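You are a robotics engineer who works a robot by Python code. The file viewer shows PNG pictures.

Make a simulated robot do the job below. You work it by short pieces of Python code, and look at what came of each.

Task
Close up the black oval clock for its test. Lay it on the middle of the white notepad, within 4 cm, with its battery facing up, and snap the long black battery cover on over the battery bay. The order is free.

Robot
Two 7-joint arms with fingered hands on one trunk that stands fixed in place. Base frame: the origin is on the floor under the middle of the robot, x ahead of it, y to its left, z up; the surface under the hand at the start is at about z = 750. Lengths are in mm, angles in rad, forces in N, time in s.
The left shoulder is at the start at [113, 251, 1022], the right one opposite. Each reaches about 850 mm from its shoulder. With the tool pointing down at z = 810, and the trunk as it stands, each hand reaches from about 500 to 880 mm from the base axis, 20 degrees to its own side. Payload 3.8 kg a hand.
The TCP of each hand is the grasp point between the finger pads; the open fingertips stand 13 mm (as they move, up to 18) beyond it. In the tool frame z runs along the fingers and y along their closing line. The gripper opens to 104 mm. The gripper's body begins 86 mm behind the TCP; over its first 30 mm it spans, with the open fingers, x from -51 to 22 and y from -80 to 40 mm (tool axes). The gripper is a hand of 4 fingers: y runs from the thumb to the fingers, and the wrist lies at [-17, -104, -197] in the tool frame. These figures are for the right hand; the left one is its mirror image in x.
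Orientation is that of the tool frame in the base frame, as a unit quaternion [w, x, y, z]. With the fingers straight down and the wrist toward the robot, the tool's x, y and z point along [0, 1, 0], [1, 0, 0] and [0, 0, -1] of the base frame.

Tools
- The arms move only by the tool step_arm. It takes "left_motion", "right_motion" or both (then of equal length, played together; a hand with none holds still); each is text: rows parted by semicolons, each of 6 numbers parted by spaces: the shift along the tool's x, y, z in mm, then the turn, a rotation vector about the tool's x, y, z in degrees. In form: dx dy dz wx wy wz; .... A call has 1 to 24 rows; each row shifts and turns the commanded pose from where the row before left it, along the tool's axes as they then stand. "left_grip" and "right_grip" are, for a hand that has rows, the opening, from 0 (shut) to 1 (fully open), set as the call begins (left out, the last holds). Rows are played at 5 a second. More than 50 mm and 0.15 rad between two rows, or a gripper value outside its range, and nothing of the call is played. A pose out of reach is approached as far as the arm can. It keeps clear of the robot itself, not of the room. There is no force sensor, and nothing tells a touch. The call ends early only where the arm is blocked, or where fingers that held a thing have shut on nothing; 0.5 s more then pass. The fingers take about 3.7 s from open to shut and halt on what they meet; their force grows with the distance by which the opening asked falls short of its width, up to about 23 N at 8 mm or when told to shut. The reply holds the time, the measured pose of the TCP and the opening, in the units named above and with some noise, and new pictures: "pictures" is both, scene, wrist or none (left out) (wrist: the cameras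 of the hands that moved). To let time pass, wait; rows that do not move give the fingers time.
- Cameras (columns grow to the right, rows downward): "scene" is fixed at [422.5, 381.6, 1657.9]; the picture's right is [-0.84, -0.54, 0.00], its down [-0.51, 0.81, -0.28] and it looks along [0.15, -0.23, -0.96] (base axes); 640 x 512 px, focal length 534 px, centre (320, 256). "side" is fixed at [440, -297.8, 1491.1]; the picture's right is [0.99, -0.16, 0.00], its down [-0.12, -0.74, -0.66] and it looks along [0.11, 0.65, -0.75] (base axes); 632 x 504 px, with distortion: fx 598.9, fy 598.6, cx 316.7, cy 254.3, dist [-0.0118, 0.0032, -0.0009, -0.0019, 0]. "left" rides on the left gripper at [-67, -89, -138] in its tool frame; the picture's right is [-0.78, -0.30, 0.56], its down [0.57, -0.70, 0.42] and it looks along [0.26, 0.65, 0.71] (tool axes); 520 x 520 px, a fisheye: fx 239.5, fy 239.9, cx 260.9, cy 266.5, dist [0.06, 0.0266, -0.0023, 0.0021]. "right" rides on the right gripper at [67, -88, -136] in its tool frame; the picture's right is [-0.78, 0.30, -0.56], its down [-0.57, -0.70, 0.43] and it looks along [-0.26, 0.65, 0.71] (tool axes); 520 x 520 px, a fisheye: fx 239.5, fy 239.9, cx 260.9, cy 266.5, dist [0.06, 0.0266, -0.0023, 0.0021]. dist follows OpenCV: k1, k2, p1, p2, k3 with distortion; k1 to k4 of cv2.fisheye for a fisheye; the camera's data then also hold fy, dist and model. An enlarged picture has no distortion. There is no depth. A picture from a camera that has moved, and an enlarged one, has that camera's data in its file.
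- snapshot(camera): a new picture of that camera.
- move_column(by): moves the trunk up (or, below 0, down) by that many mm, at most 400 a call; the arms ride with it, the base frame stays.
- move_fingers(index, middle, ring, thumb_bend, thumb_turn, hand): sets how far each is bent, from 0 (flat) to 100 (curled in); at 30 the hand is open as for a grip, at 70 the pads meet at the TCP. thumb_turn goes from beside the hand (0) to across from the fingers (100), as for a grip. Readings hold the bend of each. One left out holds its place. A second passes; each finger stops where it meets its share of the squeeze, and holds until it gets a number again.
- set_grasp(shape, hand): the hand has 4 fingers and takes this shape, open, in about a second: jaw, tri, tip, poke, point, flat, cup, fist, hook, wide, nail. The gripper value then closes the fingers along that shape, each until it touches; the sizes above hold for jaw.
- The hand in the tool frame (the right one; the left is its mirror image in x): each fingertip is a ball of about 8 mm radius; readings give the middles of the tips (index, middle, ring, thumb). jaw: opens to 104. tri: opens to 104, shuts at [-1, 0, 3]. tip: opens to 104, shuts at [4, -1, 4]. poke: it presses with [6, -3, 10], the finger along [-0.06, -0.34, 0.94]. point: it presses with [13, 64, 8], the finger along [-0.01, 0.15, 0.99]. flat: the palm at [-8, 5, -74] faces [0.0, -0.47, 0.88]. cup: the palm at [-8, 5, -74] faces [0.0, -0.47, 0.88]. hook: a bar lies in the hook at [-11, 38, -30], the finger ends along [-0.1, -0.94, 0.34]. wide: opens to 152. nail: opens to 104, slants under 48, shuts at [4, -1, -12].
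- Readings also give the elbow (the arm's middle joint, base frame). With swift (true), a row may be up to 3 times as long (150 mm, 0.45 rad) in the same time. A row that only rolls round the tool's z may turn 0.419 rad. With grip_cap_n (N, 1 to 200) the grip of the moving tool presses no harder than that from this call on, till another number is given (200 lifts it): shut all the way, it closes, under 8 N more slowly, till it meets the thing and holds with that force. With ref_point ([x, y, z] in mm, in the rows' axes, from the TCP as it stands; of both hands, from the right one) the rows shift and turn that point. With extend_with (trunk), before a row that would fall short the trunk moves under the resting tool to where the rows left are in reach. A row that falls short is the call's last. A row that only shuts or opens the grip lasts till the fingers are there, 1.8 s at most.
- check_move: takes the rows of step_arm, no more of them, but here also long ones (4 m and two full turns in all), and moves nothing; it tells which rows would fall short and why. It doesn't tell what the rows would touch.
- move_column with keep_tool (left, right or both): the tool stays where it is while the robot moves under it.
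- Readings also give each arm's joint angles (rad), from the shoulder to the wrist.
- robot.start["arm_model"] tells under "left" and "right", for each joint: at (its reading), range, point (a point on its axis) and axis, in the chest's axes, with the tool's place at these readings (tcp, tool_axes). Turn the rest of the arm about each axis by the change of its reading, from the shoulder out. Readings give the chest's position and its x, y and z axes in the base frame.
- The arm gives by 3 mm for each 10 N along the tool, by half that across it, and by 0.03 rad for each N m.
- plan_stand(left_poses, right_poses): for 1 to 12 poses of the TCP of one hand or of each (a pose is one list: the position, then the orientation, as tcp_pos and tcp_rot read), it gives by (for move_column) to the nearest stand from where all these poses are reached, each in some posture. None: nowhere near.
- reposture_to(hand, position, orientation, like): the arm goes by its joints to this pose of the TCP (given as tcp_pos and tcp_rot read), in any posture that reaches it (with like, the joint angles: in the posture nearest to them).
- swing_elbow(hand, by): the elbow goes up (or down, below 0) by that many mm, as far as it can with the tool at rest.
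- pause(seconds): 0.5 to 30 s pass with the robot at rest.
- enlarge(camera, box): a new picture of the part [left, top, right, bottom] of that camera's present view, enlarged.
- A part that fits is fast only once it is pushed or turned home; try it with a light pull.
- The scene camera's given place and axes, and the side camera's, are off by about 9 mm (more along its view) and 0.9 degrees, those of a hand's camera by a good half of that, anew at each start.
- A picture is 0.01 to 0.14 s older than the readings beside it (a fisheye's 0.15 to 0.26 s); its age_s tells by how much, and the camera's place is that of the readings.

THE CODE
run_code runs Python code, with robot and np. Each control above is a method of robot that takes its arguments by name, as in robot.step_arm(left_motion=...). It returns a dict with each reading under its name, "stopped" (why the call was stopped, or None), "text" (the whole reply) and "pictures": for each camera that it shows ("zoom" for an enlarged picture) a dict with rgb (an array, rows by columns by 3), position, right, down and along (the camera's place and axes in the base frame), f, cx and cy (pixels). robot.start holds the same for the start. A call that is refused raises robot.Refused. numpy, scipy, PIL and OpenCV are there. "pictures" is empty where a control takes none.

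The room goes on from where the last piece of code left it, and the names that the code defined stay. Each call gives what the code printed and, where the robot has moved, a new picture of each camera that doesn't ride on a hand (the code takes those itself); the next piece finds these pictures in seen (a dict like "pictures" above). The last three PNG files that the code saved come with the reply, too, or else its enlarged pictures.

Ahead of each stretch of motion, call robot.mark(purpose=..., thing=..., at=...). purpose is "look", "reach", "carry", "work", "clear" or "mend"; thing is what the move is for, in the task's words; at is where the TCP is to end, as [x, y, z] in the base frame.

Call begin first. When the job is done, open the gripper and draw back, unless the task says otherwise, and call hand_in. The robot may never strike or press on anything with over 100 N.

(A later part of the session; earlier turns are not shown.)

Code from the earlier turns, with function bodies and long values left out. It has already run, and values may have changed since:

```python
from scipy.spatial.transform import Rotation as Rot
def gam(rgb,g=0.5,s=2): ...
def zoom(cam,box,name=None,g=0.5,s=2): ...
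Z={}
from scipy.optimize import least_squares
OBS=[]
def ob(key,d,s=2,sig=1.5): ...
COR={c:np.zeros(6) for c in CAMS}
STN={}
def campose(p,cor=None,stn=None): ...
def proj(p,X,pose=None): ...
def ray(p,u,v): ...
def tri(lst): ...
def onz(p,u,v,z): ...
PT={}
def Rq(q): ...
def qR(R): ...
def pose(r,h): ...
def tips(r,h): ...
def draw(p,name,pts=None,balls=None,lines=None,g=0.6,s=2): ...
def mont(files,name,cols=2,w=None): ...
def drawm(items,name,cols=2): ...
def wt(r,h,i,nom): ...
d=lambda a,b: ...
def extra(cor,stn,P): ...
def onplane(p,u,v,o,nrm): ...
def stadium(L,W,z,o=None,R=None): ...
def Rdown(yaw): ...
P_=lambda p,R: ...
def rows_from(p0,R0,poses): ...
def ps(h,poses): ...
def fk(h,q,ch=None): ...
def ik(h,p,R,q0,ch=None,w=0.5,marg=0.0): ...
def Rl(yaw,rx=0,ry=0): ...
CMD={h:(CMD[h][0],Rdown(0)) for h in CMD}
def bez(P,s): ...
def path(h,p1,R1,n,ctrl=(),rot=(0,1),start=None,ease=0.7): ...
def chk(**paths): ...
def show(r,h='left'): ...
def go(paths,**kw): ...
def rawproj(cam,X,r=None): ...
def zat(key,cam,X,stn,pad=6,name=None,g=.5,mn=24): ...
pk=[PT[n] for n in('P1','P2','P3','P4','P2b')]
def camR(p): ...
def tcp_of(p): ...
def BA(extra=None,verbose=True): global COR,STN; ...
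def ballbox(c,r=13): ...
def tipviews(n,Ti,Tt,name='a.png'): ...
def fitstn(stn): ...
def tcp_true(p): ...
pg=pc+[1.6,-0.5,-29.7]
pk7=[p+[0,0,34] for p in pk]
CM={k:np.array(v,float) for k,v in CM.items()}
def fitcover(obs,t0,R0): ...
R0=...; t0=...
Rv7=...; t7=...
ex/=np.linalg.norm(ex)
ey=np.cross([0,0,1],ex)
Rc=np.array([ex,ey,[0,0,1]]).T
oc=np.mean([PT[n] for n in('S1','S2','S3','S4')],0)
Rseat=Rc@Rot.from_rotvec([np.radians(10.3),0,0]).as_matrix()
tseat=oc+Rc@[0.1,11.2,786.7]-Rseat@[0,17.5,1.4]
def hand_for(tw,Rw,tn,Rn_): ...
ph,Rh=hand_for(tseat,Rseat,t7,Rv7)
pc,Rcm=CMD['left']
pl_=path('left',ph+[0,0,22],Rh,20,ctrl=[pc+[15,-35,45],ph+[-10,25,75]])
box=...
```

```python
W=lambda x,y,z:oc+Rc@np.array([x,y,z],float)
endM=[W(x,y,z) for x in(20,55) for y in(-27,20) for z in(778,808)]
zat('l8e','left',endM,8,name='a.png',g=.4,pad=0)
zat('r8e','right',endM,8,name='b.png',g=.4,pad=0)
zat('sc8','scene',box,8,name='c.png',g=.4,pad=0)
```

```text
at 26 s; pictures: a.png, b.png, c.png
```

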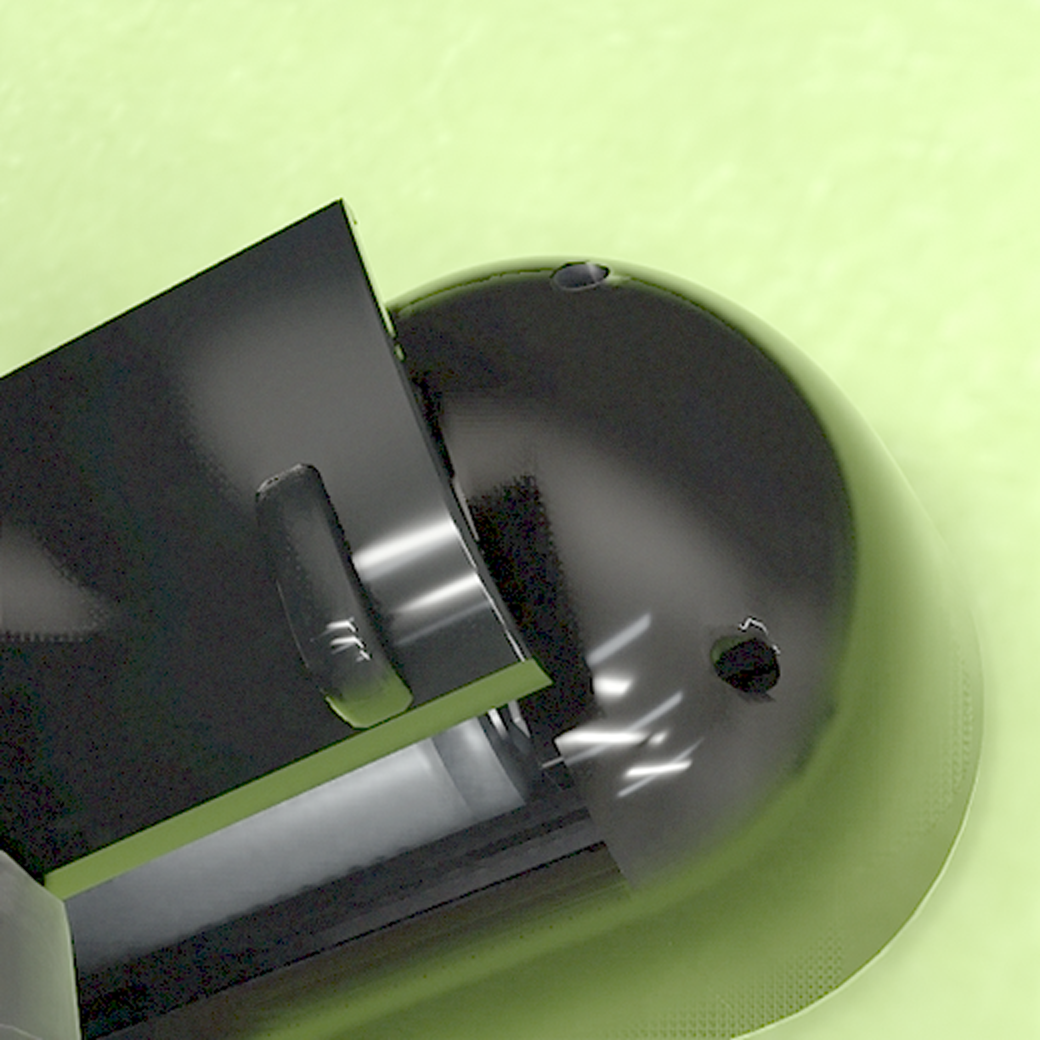

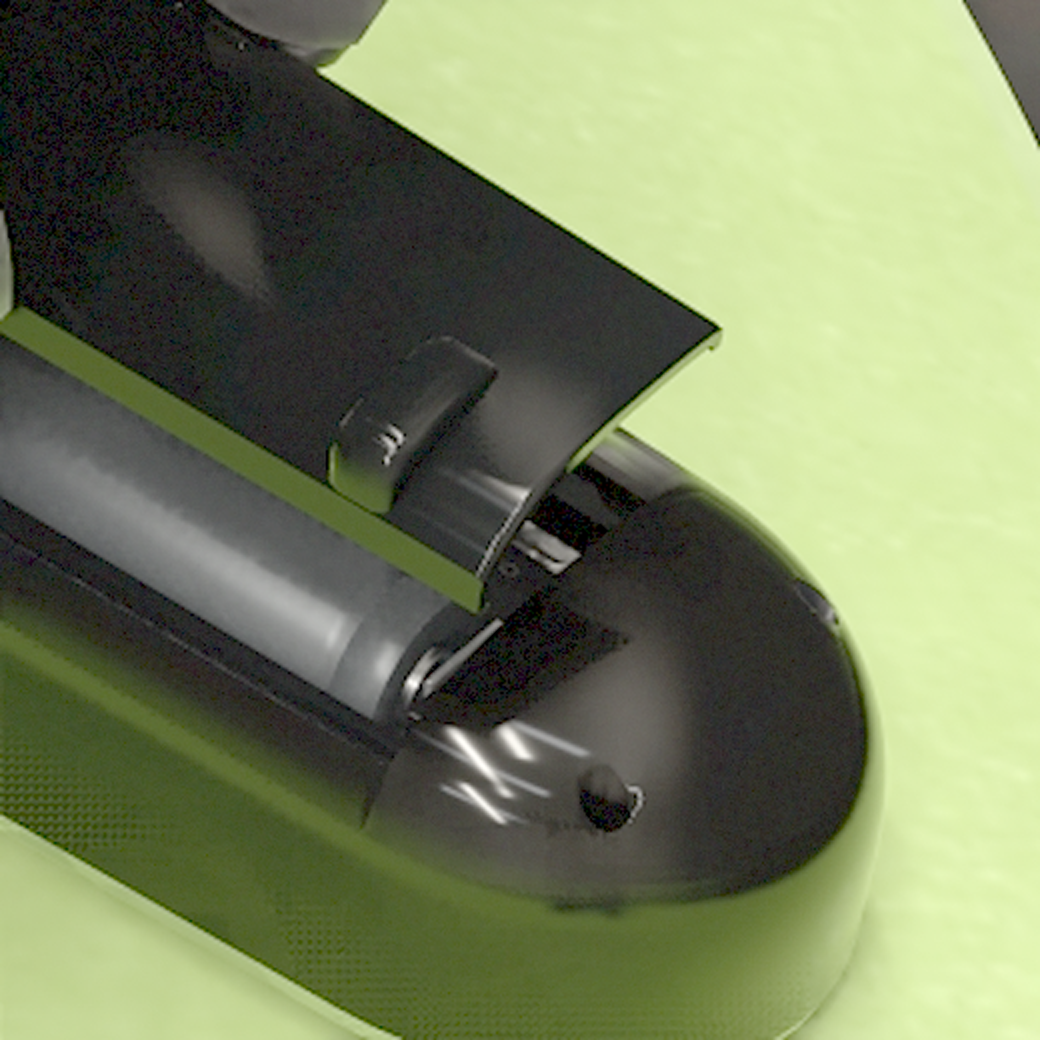

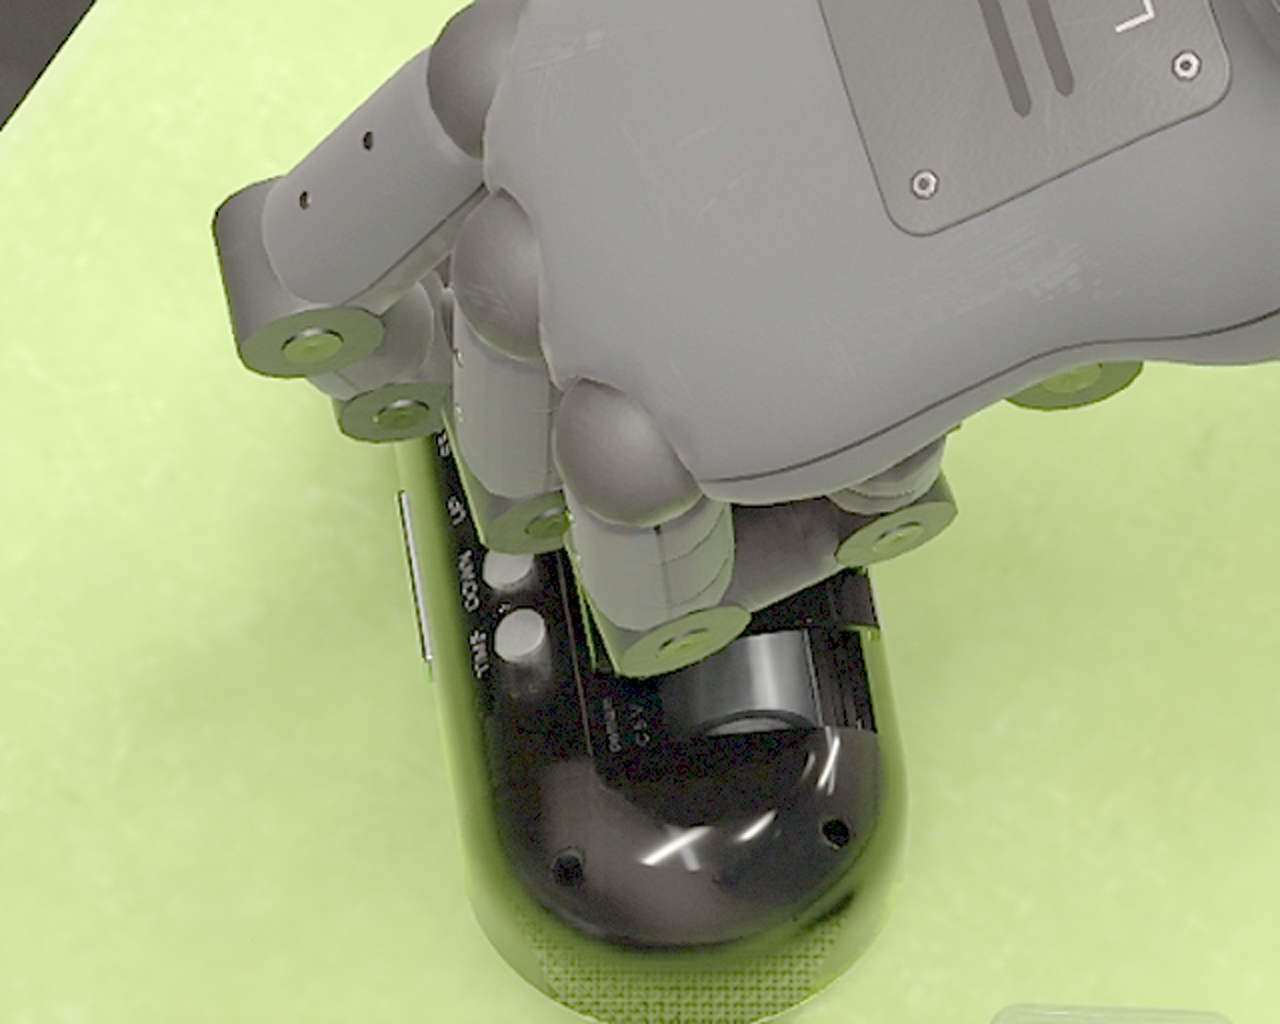

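```python
CM.update(C1t=np.array([36.7,-17.3,2.3]),C2t=np.array([-36.7,-17.3,2.3]))
LN=dict(en=('C3','C4'),eb=('C2','C1'),et=('C2t','C1t'))
def linres(p,A,B,uv,pose=None):
    a,b=2*proj(p,np.array([A,B]),pose);dd=(b-a)/np.linalg.norm(b-a);v=np.array(uv)-a;return dd[0]*v[1]-dd[1]*v[0]
def fitall(cov,wl,stns,t0,R0):
    obs=[o for o in OBS if Z[o[0]]['stn'] in stns and o[1] in PT]
    def res(x):
        st=dict(STN);st.update({s:x[6+6*i:12+6*i] for i,s in enumerate(stns)})
        R=Rot.from_rotvec(Rc@x[3:6]).as_matrix()@R0;t=t0+Rc@x[:3];r=[]
        for k,lst in cov.items():
            po=campose(Z[k],COR,st)
            for n,uv in lst:
                if n in LN: r.append(linres(Z[k],t+R@CM[LN[n][0]],t+R@CM[LN[n][1]],uv,po)/2)
                else: r+=list((2*proj(Z[k],t+R@CM[n],po)[0]-uv)/(2.5 if n[0]!='R' else 6))
        for k,n,u,v,s in obs: r+=list((proj(Z[k],PT[n],campose(Z[k],COR,st))[0]-[u,v])/s)
        for k,A,B,uv in wl: r.append(linres(Z[k],A,B,uv,campose(Z[k],COR,st))/3)
        return np.r_[r,x[:3]/20,x[3:6]/.3,x[6:]/np.tile([1.2,1.2,1.2,.002,.002,.002],len(stns))]
    n=6+6*len(stns)
    s=least_squares(res,np.zeros(n),x_scale=np.tile([1,1,1,.005,.005,.005],1+len(stns)),loss='soft_l1',f_scale=2);print('res',s.fun[:-n].round(1))
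    sd=np.sqrt(np.diag(np.linalg.inv(s.jac.T@s.jac)));print(' sd',sd[:3],np.degrees(sd[3:6]))
    for i,st in enumerate(stns): STN[st]=s.x[6+6*i:12+6*i];print(st,STN[st][:3],np.degrees(STN[st][3:]))
    t=t0+Rc@s.x[:3];R=Rot.from_rotvec(Rc@s.x[3:6]).as_matrix()@R0
    print('offset from seat (clock axes)',(t-tseat)@Rc,np.degrees(Rot.from_matrix(R@Rseat.T).as_rotvec())@Rc)
    for nme in('C4','C3','C1t','C2t'): print(' ',nme,(t+R@CM[nme]-oc)@Rc)
    return t,R
ob('l8e',dict(S3=(580,275),S4=(746,663),K3=(606,843)),sig=4)
ob('r8e',dict(S4=(605,798),S3=(818,603),K3=(393,760),K2=(652,503)),sig=5);ob('r8',dict(S2=(187,397),S4=(876,812)),sig=3)
cov8=dict(l8e=[('en',(0,380)),('C4',(341,199)),('et',(45,873)),('C1t',(533,658)),('eb',(63,900)),('C1',(551,685))],l8=[('en',(208,436))],
 r8e=[('en',(318,68)),('C4',(720,328)),('et',(20,307)),('C1t',(483,581)),('eb',(0,332)),('C1',(480,613))],r8=[('en',(567,348))],
 sd8=[('en',(833,357)),('C4',(1063,494)),('eb',(692,625)),('C1',(912,761))],sc8=[('C2t',(877,626)),('C2',(879,640)),('en',(589,655))])
t8,Rv8=fitall(cov8,[('l8e',W(-37,-24,781),W(37,-24,781),(90,1038))],['left8','right8'],tseat+[0,0,22],Rseat)
def covlines(t,R): return [[t+R@CM[n] for n in('C1','C2','C2t','C3','C4','C1t','C1')],[t+R@CM[n] for n in('C1t','C2t')]]
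prof=[(11.5,786.7),(6.8,787.4),(1,787.6),(-5.7,787.4),(-12.5,786.5),(-18.2,785),(-21.7,783),(-24,781)]
bay=[[W(37.1,y,z) for y,z in prof]+[W(-37,y,z) for y,z in prof[::-1]]+[W(37.1,*prof[0])]]
draw(Z['l8e'],'a.png',lines=covlines(t8,Rv8)+bay,g=.4);draw(Z['r8e'],'b.png',lines=covlines(t8,Rv8)+bay,g=.4);draw(Z['sc8'],'c.png',lines=covlines(t8,Rv8)+bay,g=.4)
```

```text
res [ 0.2 -0.2  1.1 -2.6  0.2  1.2  5.  -1.6 -4.1  0.3 -1.2  0.6 -0.6 -2.4 -0.4  2.8  3.3 -0.  -1.4  0.3 -0.8  1.   1.5  0.5  0.9  0.3  0.   1.3 -1.6
 -0.8 -2.   0.3 -0.7  0.6 -1.1  1.5  0.4  0.7  0.1  0.5 -1.8  0.1  1.2 -0.9 -0.2  0.1 -0.9  0.2 -0.1 -3. ]
 sd [0.14 0.18 0.28] [0.43 0.4  0.23]
left8 [ 0.93 -0.31 -1.69] [-0.04  0.04 -0.09]
right8 [-0.74  0.9  -0.29] [ 0.01 -0.04 -0.04]
offset from seat (clock axes) [ 3.32  0.61 19.62] [-0.89  0.33  1.9 ]
  C4 [ 39.56  13.08 805.84]
  C3 [-33.8   10.66 806.28]
  C1t [ 40.67 -21.38 801.03]
  C2t [-32.69 -23.81 801.48]
at 26 s; pictures: a.png, b.png, c.png
```

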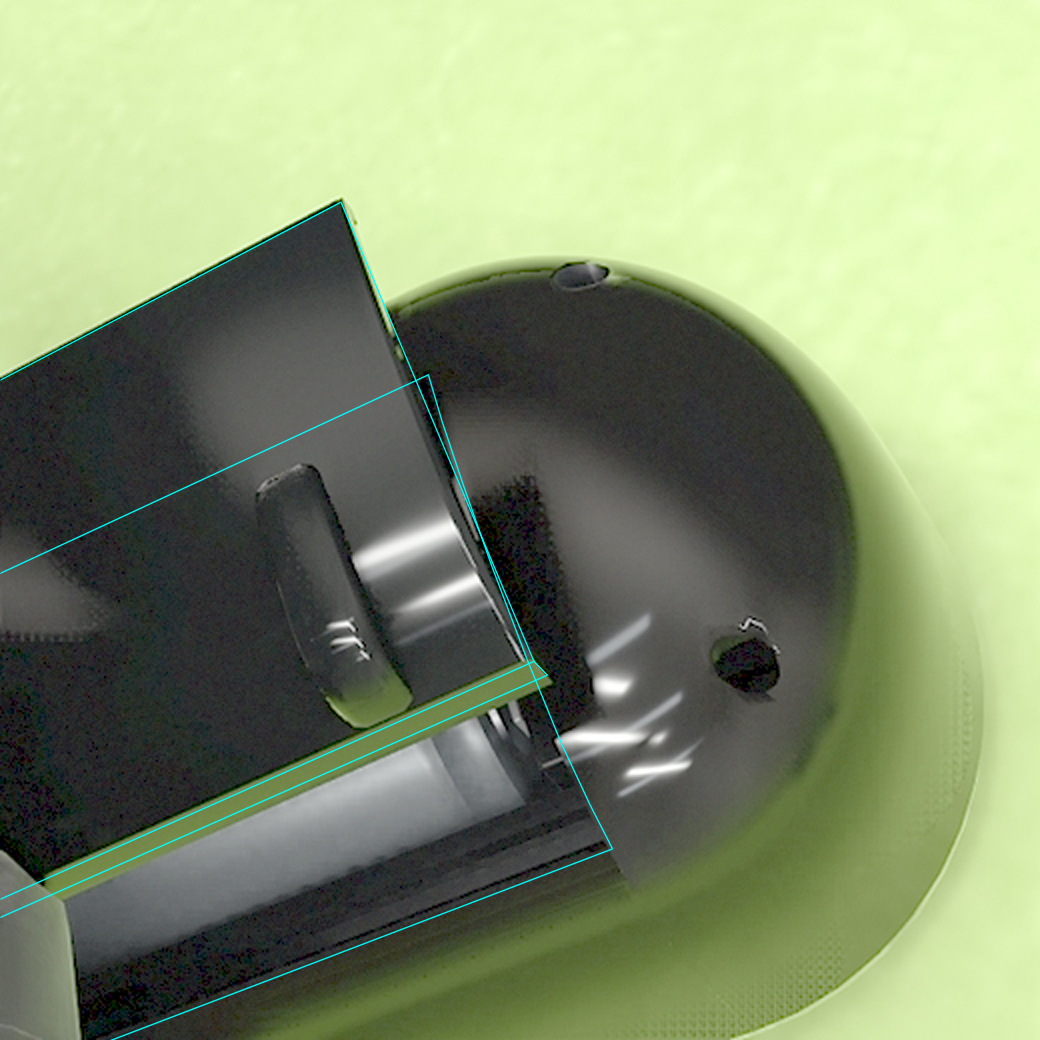

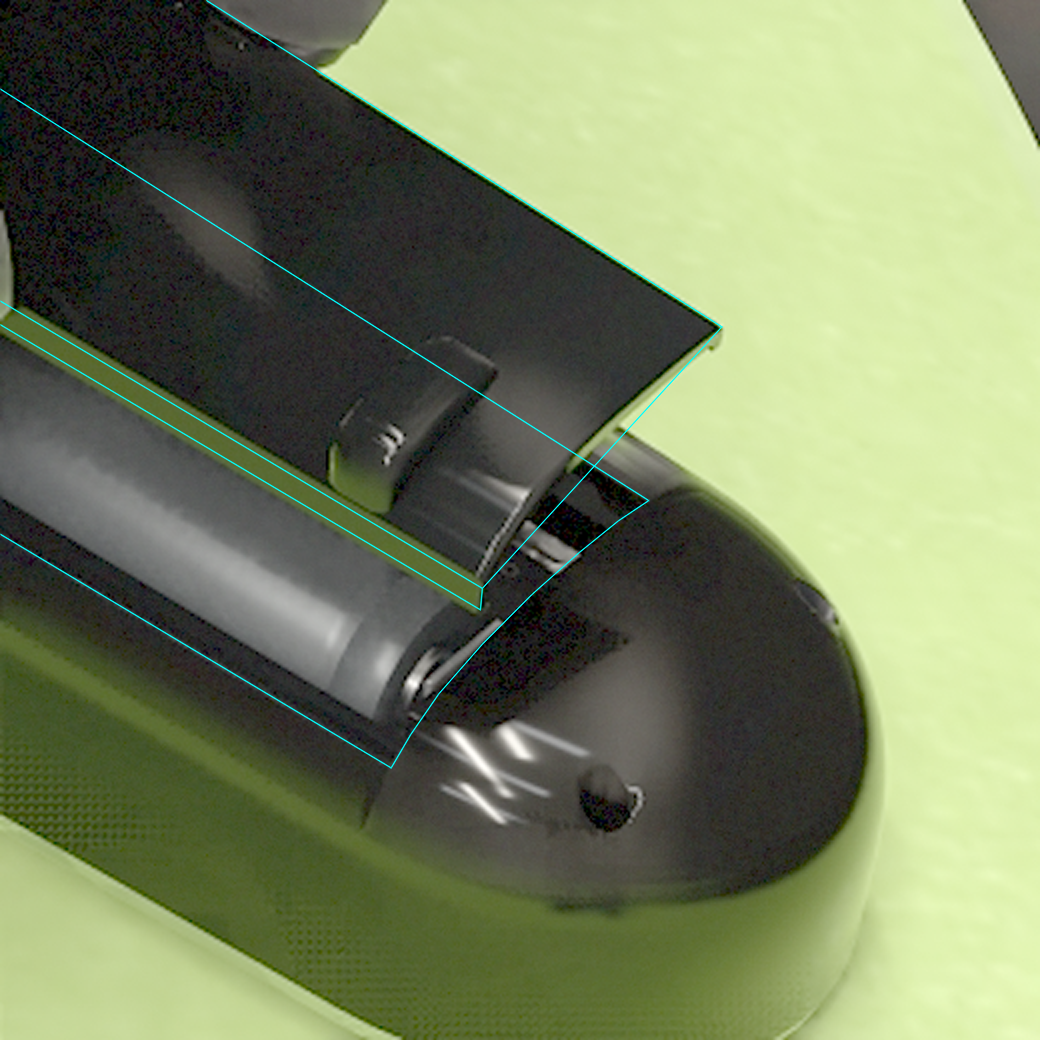

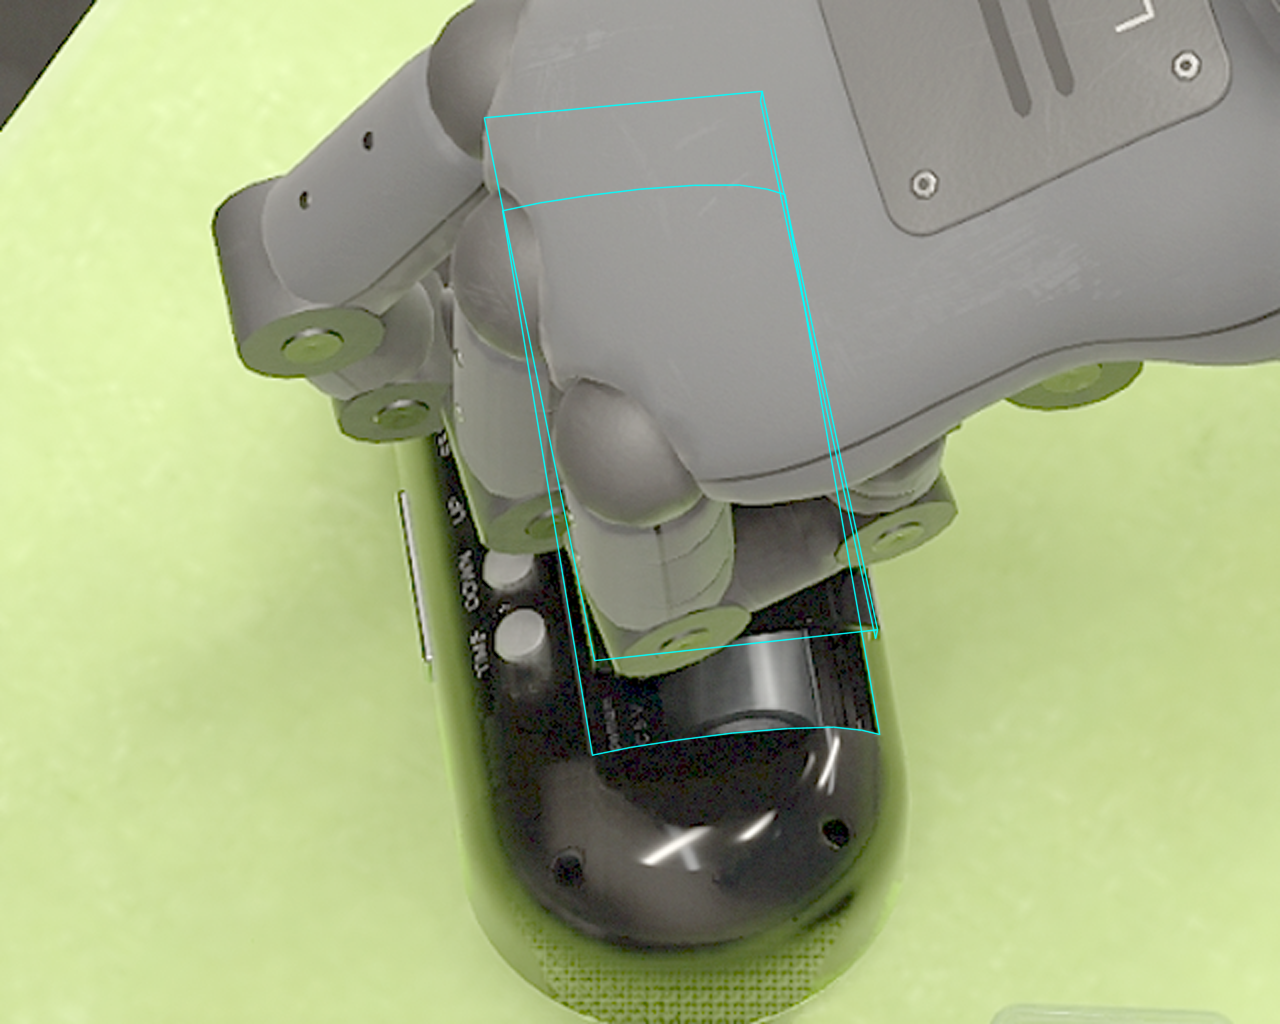

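```python
CM.update(C1=np.array([36.7,-17.6,-.2]),C2=np.array([-36.7,-17.6,-.2]),C1t=np.array([36.7,-17.0,3.0]),C2t=np.array([-36.7,-17.0,3.0]))
Rseat=Rc@Rot.from_rotvec([np.radians(11.0),0,0]).as_matrix()
tseat=oc+Rc@[0.05,11.2,786.7]-Rseat@[0,17.5,1.4]
PT['K3']=W(37.15,-23.6,781.3);PT['K4']=W(-37.05,-23.6,781.3)
t8,Rv8=fitall(cov8,[('l8e',PT['K4'],PT['K3'],(90,1038))],['left8','right8'],tseat+[0,0,22],Rseat)
Rtgt=Rc@Rot.from_rotvec([np.radians(10.0),0,0]).as_matrix()
ph,Rh=hand_for(tseat+[0,0,5.5],Rtgt,t8,Rv8)
pl_=path('left',ph,Rh,4,ctrl=[ph+[0,0,7]])
if chk(left=pl_):
    R9=go(dict(left=pl_))
endM=[W(x,y,z) for x in(5,52) for y in(-26,18) for z in(779,792)]
endT=[W(x,y,z) for x in(-55,-5) for y in(-28,25) for z in(779,795)]
def views(n):
    zat(f'l{n}e','left',endM,n,name='a.png',g=.4,pad=0)
    zat(f'r{n}e','right',endM+[W(-10,-26,780)],n,name='b.png',g=.4,pad=0)
    zat(f'sc{n}','scene',endT,n,name='c.png',g=.4,pad=0)
    zat(f'sd{n}','side',endM,n,pad=0);zat(f'r{n}','right',box,n,pad=0)
views(9)
```

```text
res [ 0.1 -0.5  1.2 -0.8 -1.1  0.   1.3 -0.  -1.4  0.2 -1.1  0.3 -1.   0.3  0.1  0.5  0.5 -0.6  0.7  0.3 -0.5  1.1  1.3 -0.5  0.5  1.  -0.5  0.7 -1.5
 -0.2 -2.3  0.6 -0.3  1.1 -0.3  1.2  0.4  0.6  0.3  0.4 -1.6  0.2  0.7 -1.   0.1  0.1 -0.6  0.1  0.1 -1.8]
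 sd [0.14 0.16 0.26] [0.36 0.36 0.22]
left8 [ 0.96 -0.44 -1.15] [-0.05  0.06 -0.07]
right8 [-0.62  0.83 -0.33] [ 0.   -0.05 -0.03]
offset from seat (clock axes) [ 3.37  0.55 19.85] [-0.91  0.3   1.88]
  C4 [ 39.57  13.02 806.08]
  C3 [-33.79  10.61 806.48]
  C1t [ 40.66 -21.21 801.61]
  C2t [-32.69 -23.61 802.  ]
left 4 max 5.4 0.012
every row is in reach
left fingertips at the last pose, as now bent (base frame): [[688.0, 29.0, 799.0], [652.0, 23.0, 838.0], [635.0, 33.0, 845.0], [652.0, 1.0, 795.0]]
t 26.9 stopped None left [667.3  19.9 785.7] err [-4.32 -1.64 -1.31] [0.25 0.08 0.12] gap 27.9 bend [71.0, 99.0, 100.0, 50.0, 100.0]
 tips tool [[-9.4, 21.1, -11.0], [10.4, -2.1, -55.0], [30.3, -5.2, -62.5], [-0.5, -23.9, -13.0]] 
 tips base [[686.6, 28.8, 799.9], [650.8, 22.1, 839.2], [632.9, 32.6, 844.9], [650.4, 1.0, 795.5]] 
 q [1.819, -0.026, -1.74, 1.227, 0.922, -1.763, 2.11] elbow [435.0, 214.0, 1016.0] chest [100.4, -0.2, 1025.2]
at 27 s; pictures: scene, side, a.png, b.png, c.png
```

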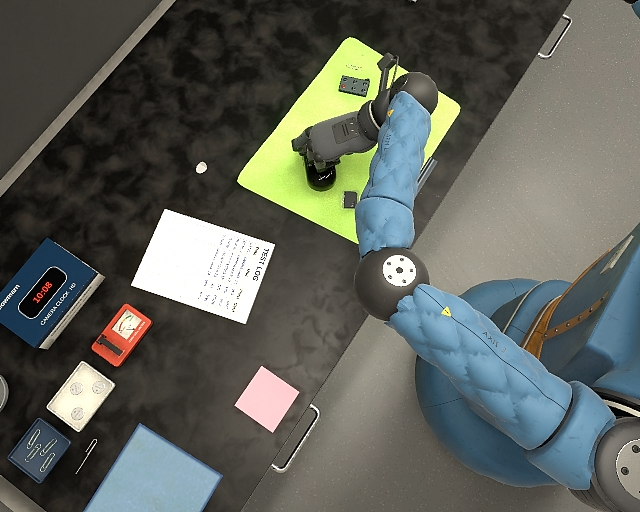

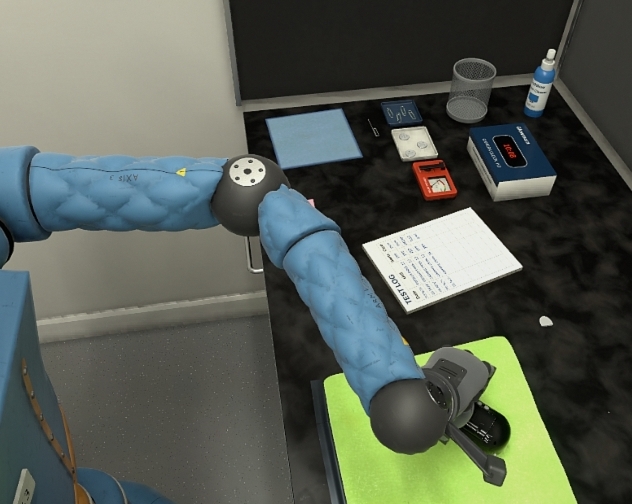

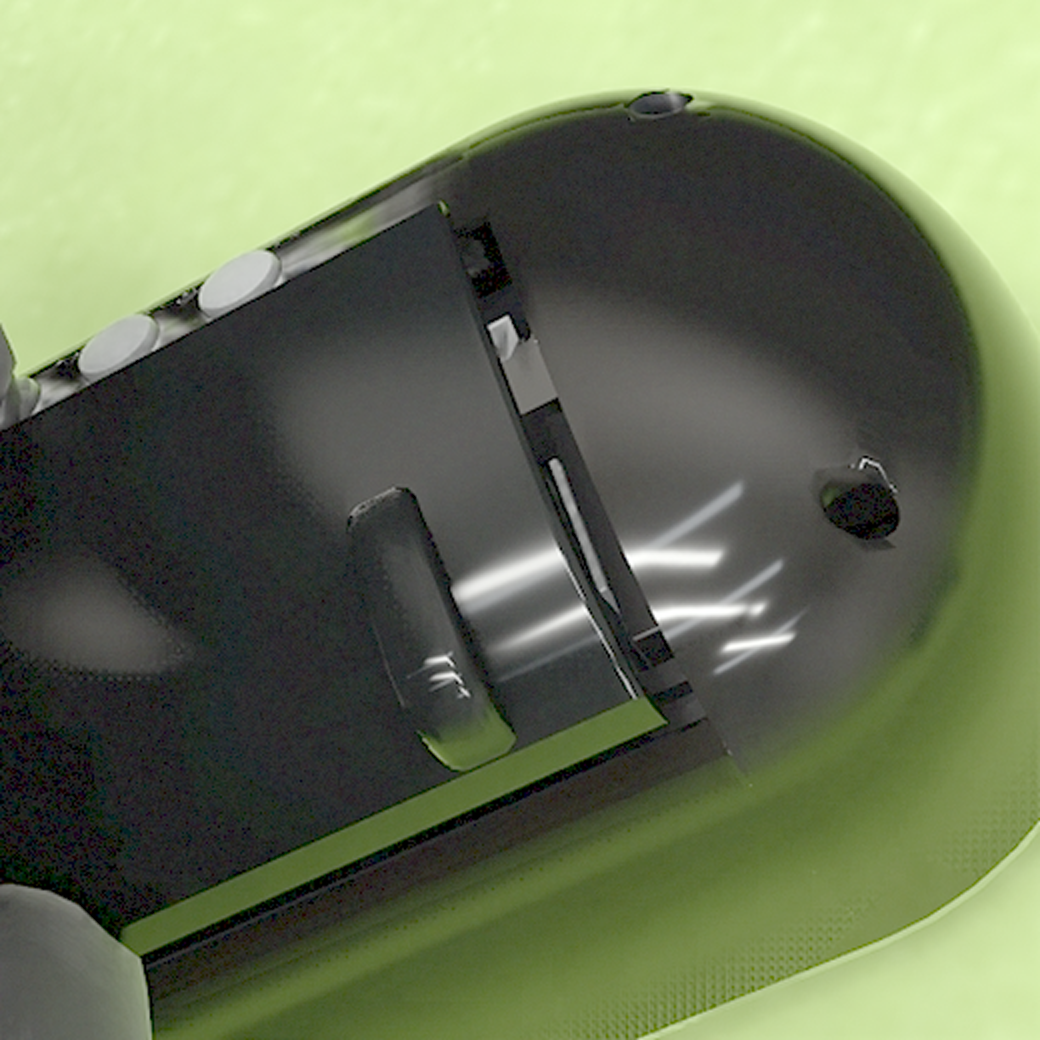

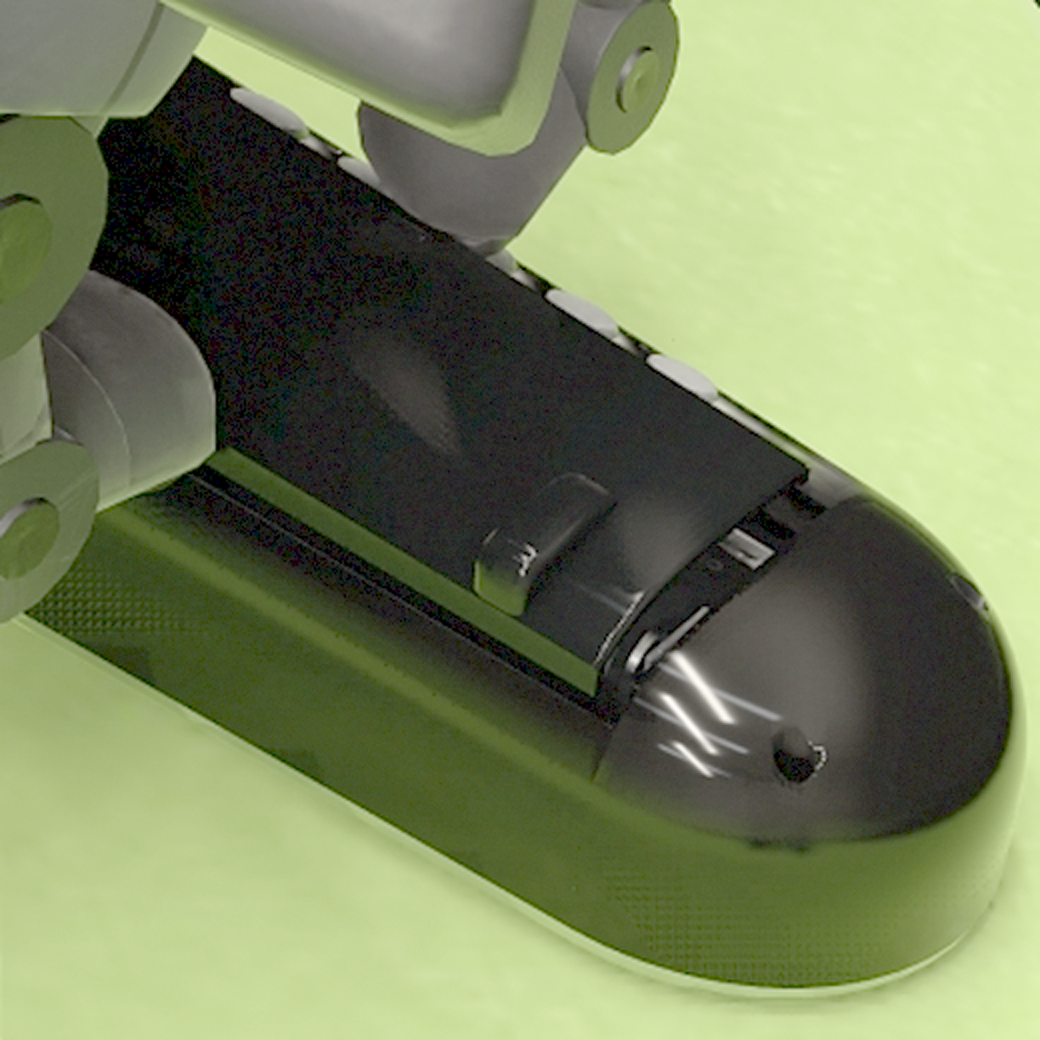

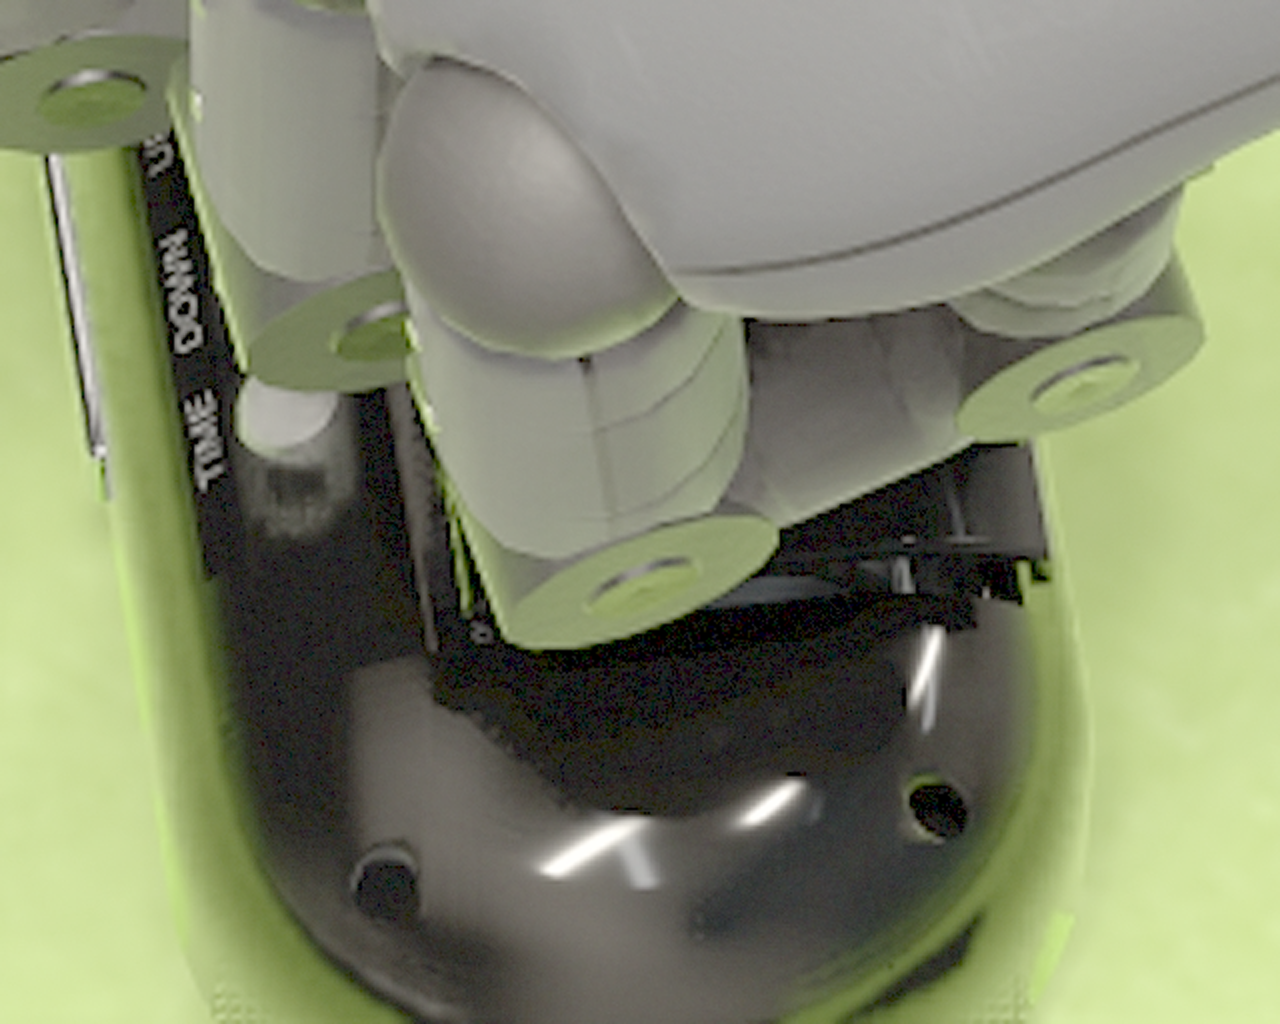

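```python
ob('l9e',dict(S3=(660,103),S4=(860,503),K3=(708,717),K2=(488,222)),sig=4);ob('l9e',dict(B5=(238,281),B4=(118,345)),sig=3)
ob('r9e',dict(S4=(794,756),S3=(970,593),K3=(618,722),K2=(828,510)),sig=4)
cov9=dict(l9e=[('en',(0,432)),('C4',(440,200)),('et',(120,930)),('C1t',(647,695)),('eb',(140,957)),('C1',(667,723))],
 r9e=[('en',(194,56)),('C4',(809,468)),('et',(224,447)),('C1t',(596,668)),('eb',(206,463)),('C1',(594,696))],
 sc9=[('C2t',(1047,556)),('C2',(1050,579)),('et',(1029,442)),('en',(462,600))])
t9,Rv9=fitall(cov9,[('l9e',PT['K4'],PT['K3'],(147,967)),('r9e',PT['K4'],PT['K3'],(190,474))],['left9','right9'],tseat+[0,0,5],Rseat)
draw(Z['l9e'],'a.png',lines=covlines(t9,Rv9)+bay,g=.4);draw(Z['sd9'],'b.png',lines=covlines(t9,Rv9)+bay,g=.4);draw(Z['sc9'],'c.png',lines=covlines(t9,Rv9)+bay,g=.4)
```

```text
res [ 0.4  0.7  0.7  0.   0.   0.9  1.4  0.9 -0.2 -3.9  0.4 -1.3  2.1 -0.   0.9  1.3 -0.5  0.   0.2  0.3 -1.4  0.6  0.4 -4.5 -0.7 -0.2  0.3  0.3  0.6
 -0.3  0.8  0.1 -0.9  0.3 -1.3  0.5  0.   0.8  0.  -1.  -0.4  1.8 -0.4  0.7 -0.1  0. ]
 sd [0.15 0.15 0.22] [0.44 0.45 0.24]
left9 [ 0.46  1.02 -1.05] [-0.02 -0.03  0.05]
right9 [-0.93  0.26  0.26] [-0.03 -0.04 -0.07]
offset from seat (clock axes) [-0.88 -2.17  7.1 ] [-1.04  0.26 -0.44]
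  C4 [ 36.02   8.83 793.33]
  C3 [-37.38   9.4  793.65]
  C1t [ 35.73 -25.43 788.94]
  C2t [-37.67 -24.85 789.26]
at 27 s; pictures: a.png, b.png, c.png
```

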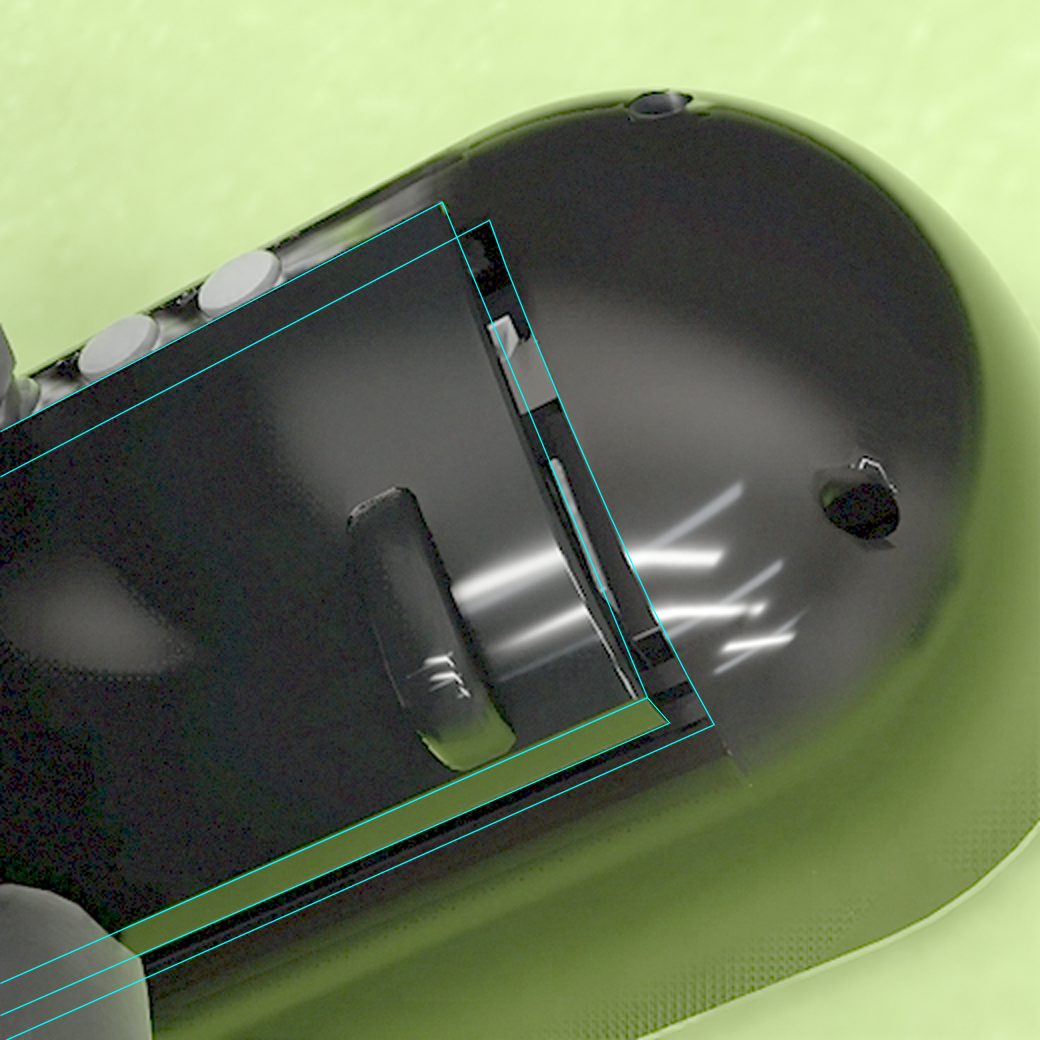

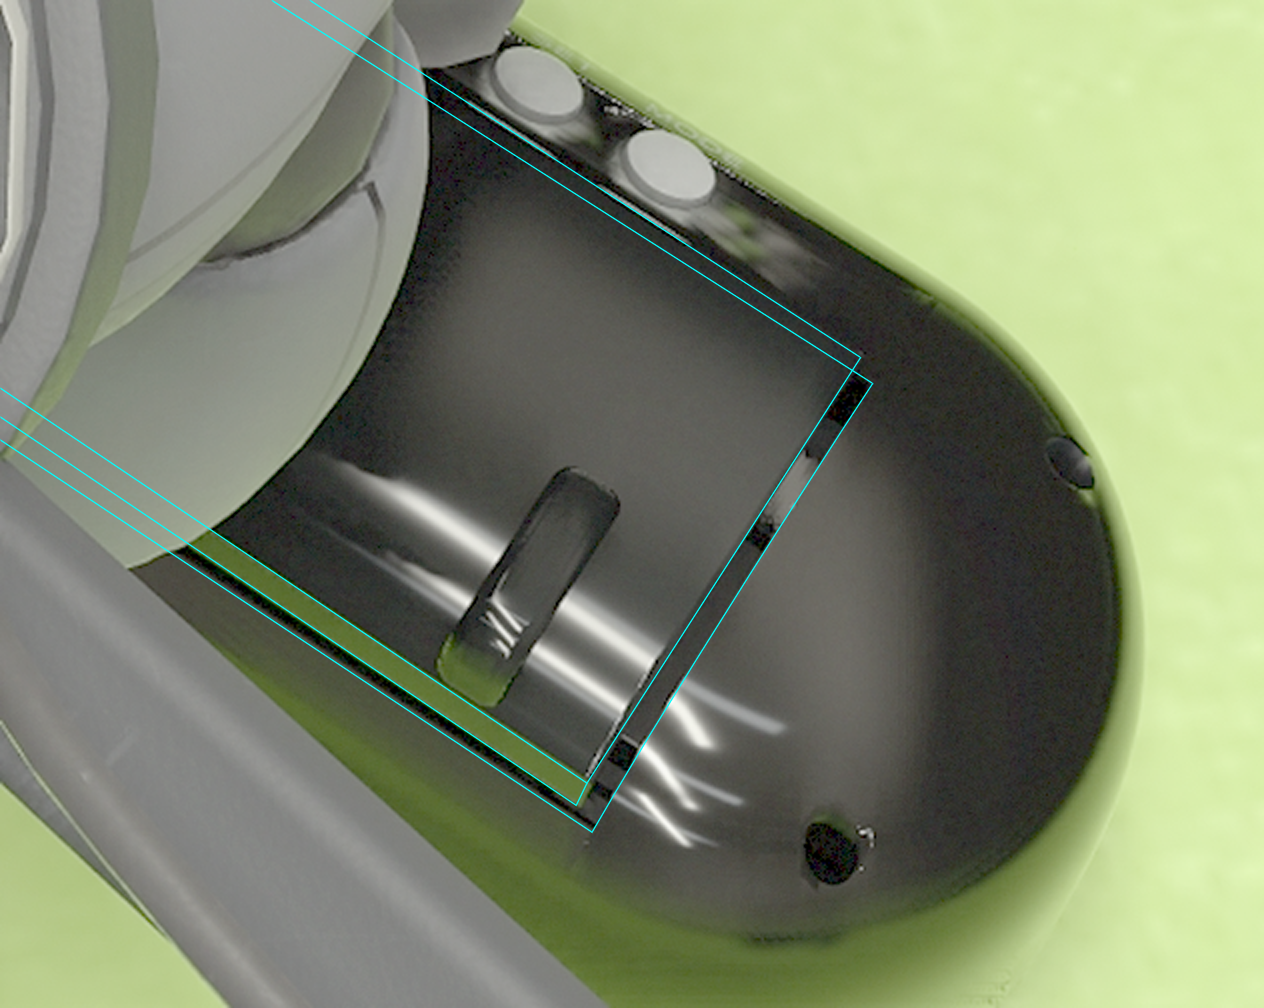

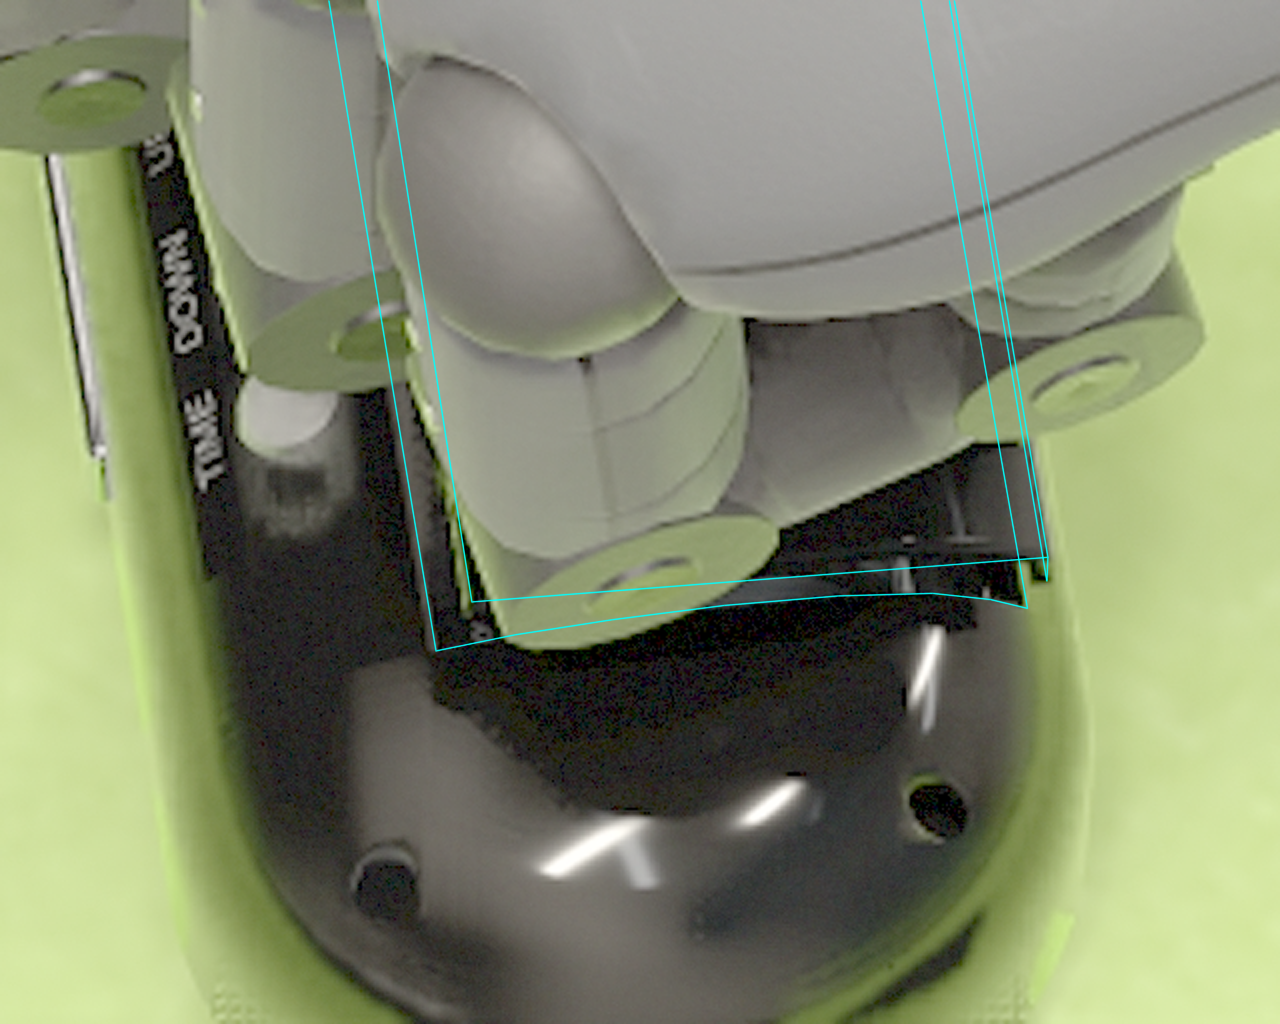

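```python
t,R=tcp_true(Z['l9e']);T=t+np.array(R9['left_fingertips'])[[0,3]]@R.T
print('tips in clock',(T-oc)@Rc,'in cover',(T-t9)@Rv9)
Rtgt=Rc@Rot.from_rotvec([np.radians(9.6),0,0]).as_matrix()
ph,Rh=hand_for(tseat+[0,0,3.3],Rtgt,t9,Rv9)
pl_=path('left',ph,Rh,3,ctrl=[ph+[0,0,2]])
if chk(left=pl_):
    R10=go(dict(left=pl_))
views(10)
```

```text
tips in clock [[  0.5   13.15 799.85]
 [ -3.69 -32.36 795.44]] in cover [[  1.12  22.58   6.97]
 [ -2.69 -23.04  10.48]]
left 3 max 2.4 0.006
every row is in reach
left fingertips at the last pose, as now bent (base frame): [[690.0, 30.0, 795.0], [654.0, 24.0, 835.0], [637.0, 34.0, 841.0], [655.0, 2.0, 791.0]]
t 27.7 stopped None left [670.   20.6 780.4] err [-3.76 -1.74 -2.76] [ 0.03  0.23 -0.37] gap 27.9 bend [71.0, 99.0, 100.0, 50.0, 100.0]
 tips tool [[-9.4, 21.1, -11.0], [10.4, -2.1, -55.0], [30.3, -5.2, -62.5], [-0.5, -23.9, -13.0]] 
 tips base [[689.4, 29.7, 794.5], [653.7, 23.4, 833.9], [635.9, 34.0, 839.6], [653.1, 1.8, 790.5]] 
 q [1.773, -0.017, -1.684, 1.215, 0.862, -1.777, 2.08] elbow [434.0, 215.9, 1002.1] chest [100.2, -0.1, 1025.5]
at 28 s; pictures: scene, side, a.png, b.png, c.png
```

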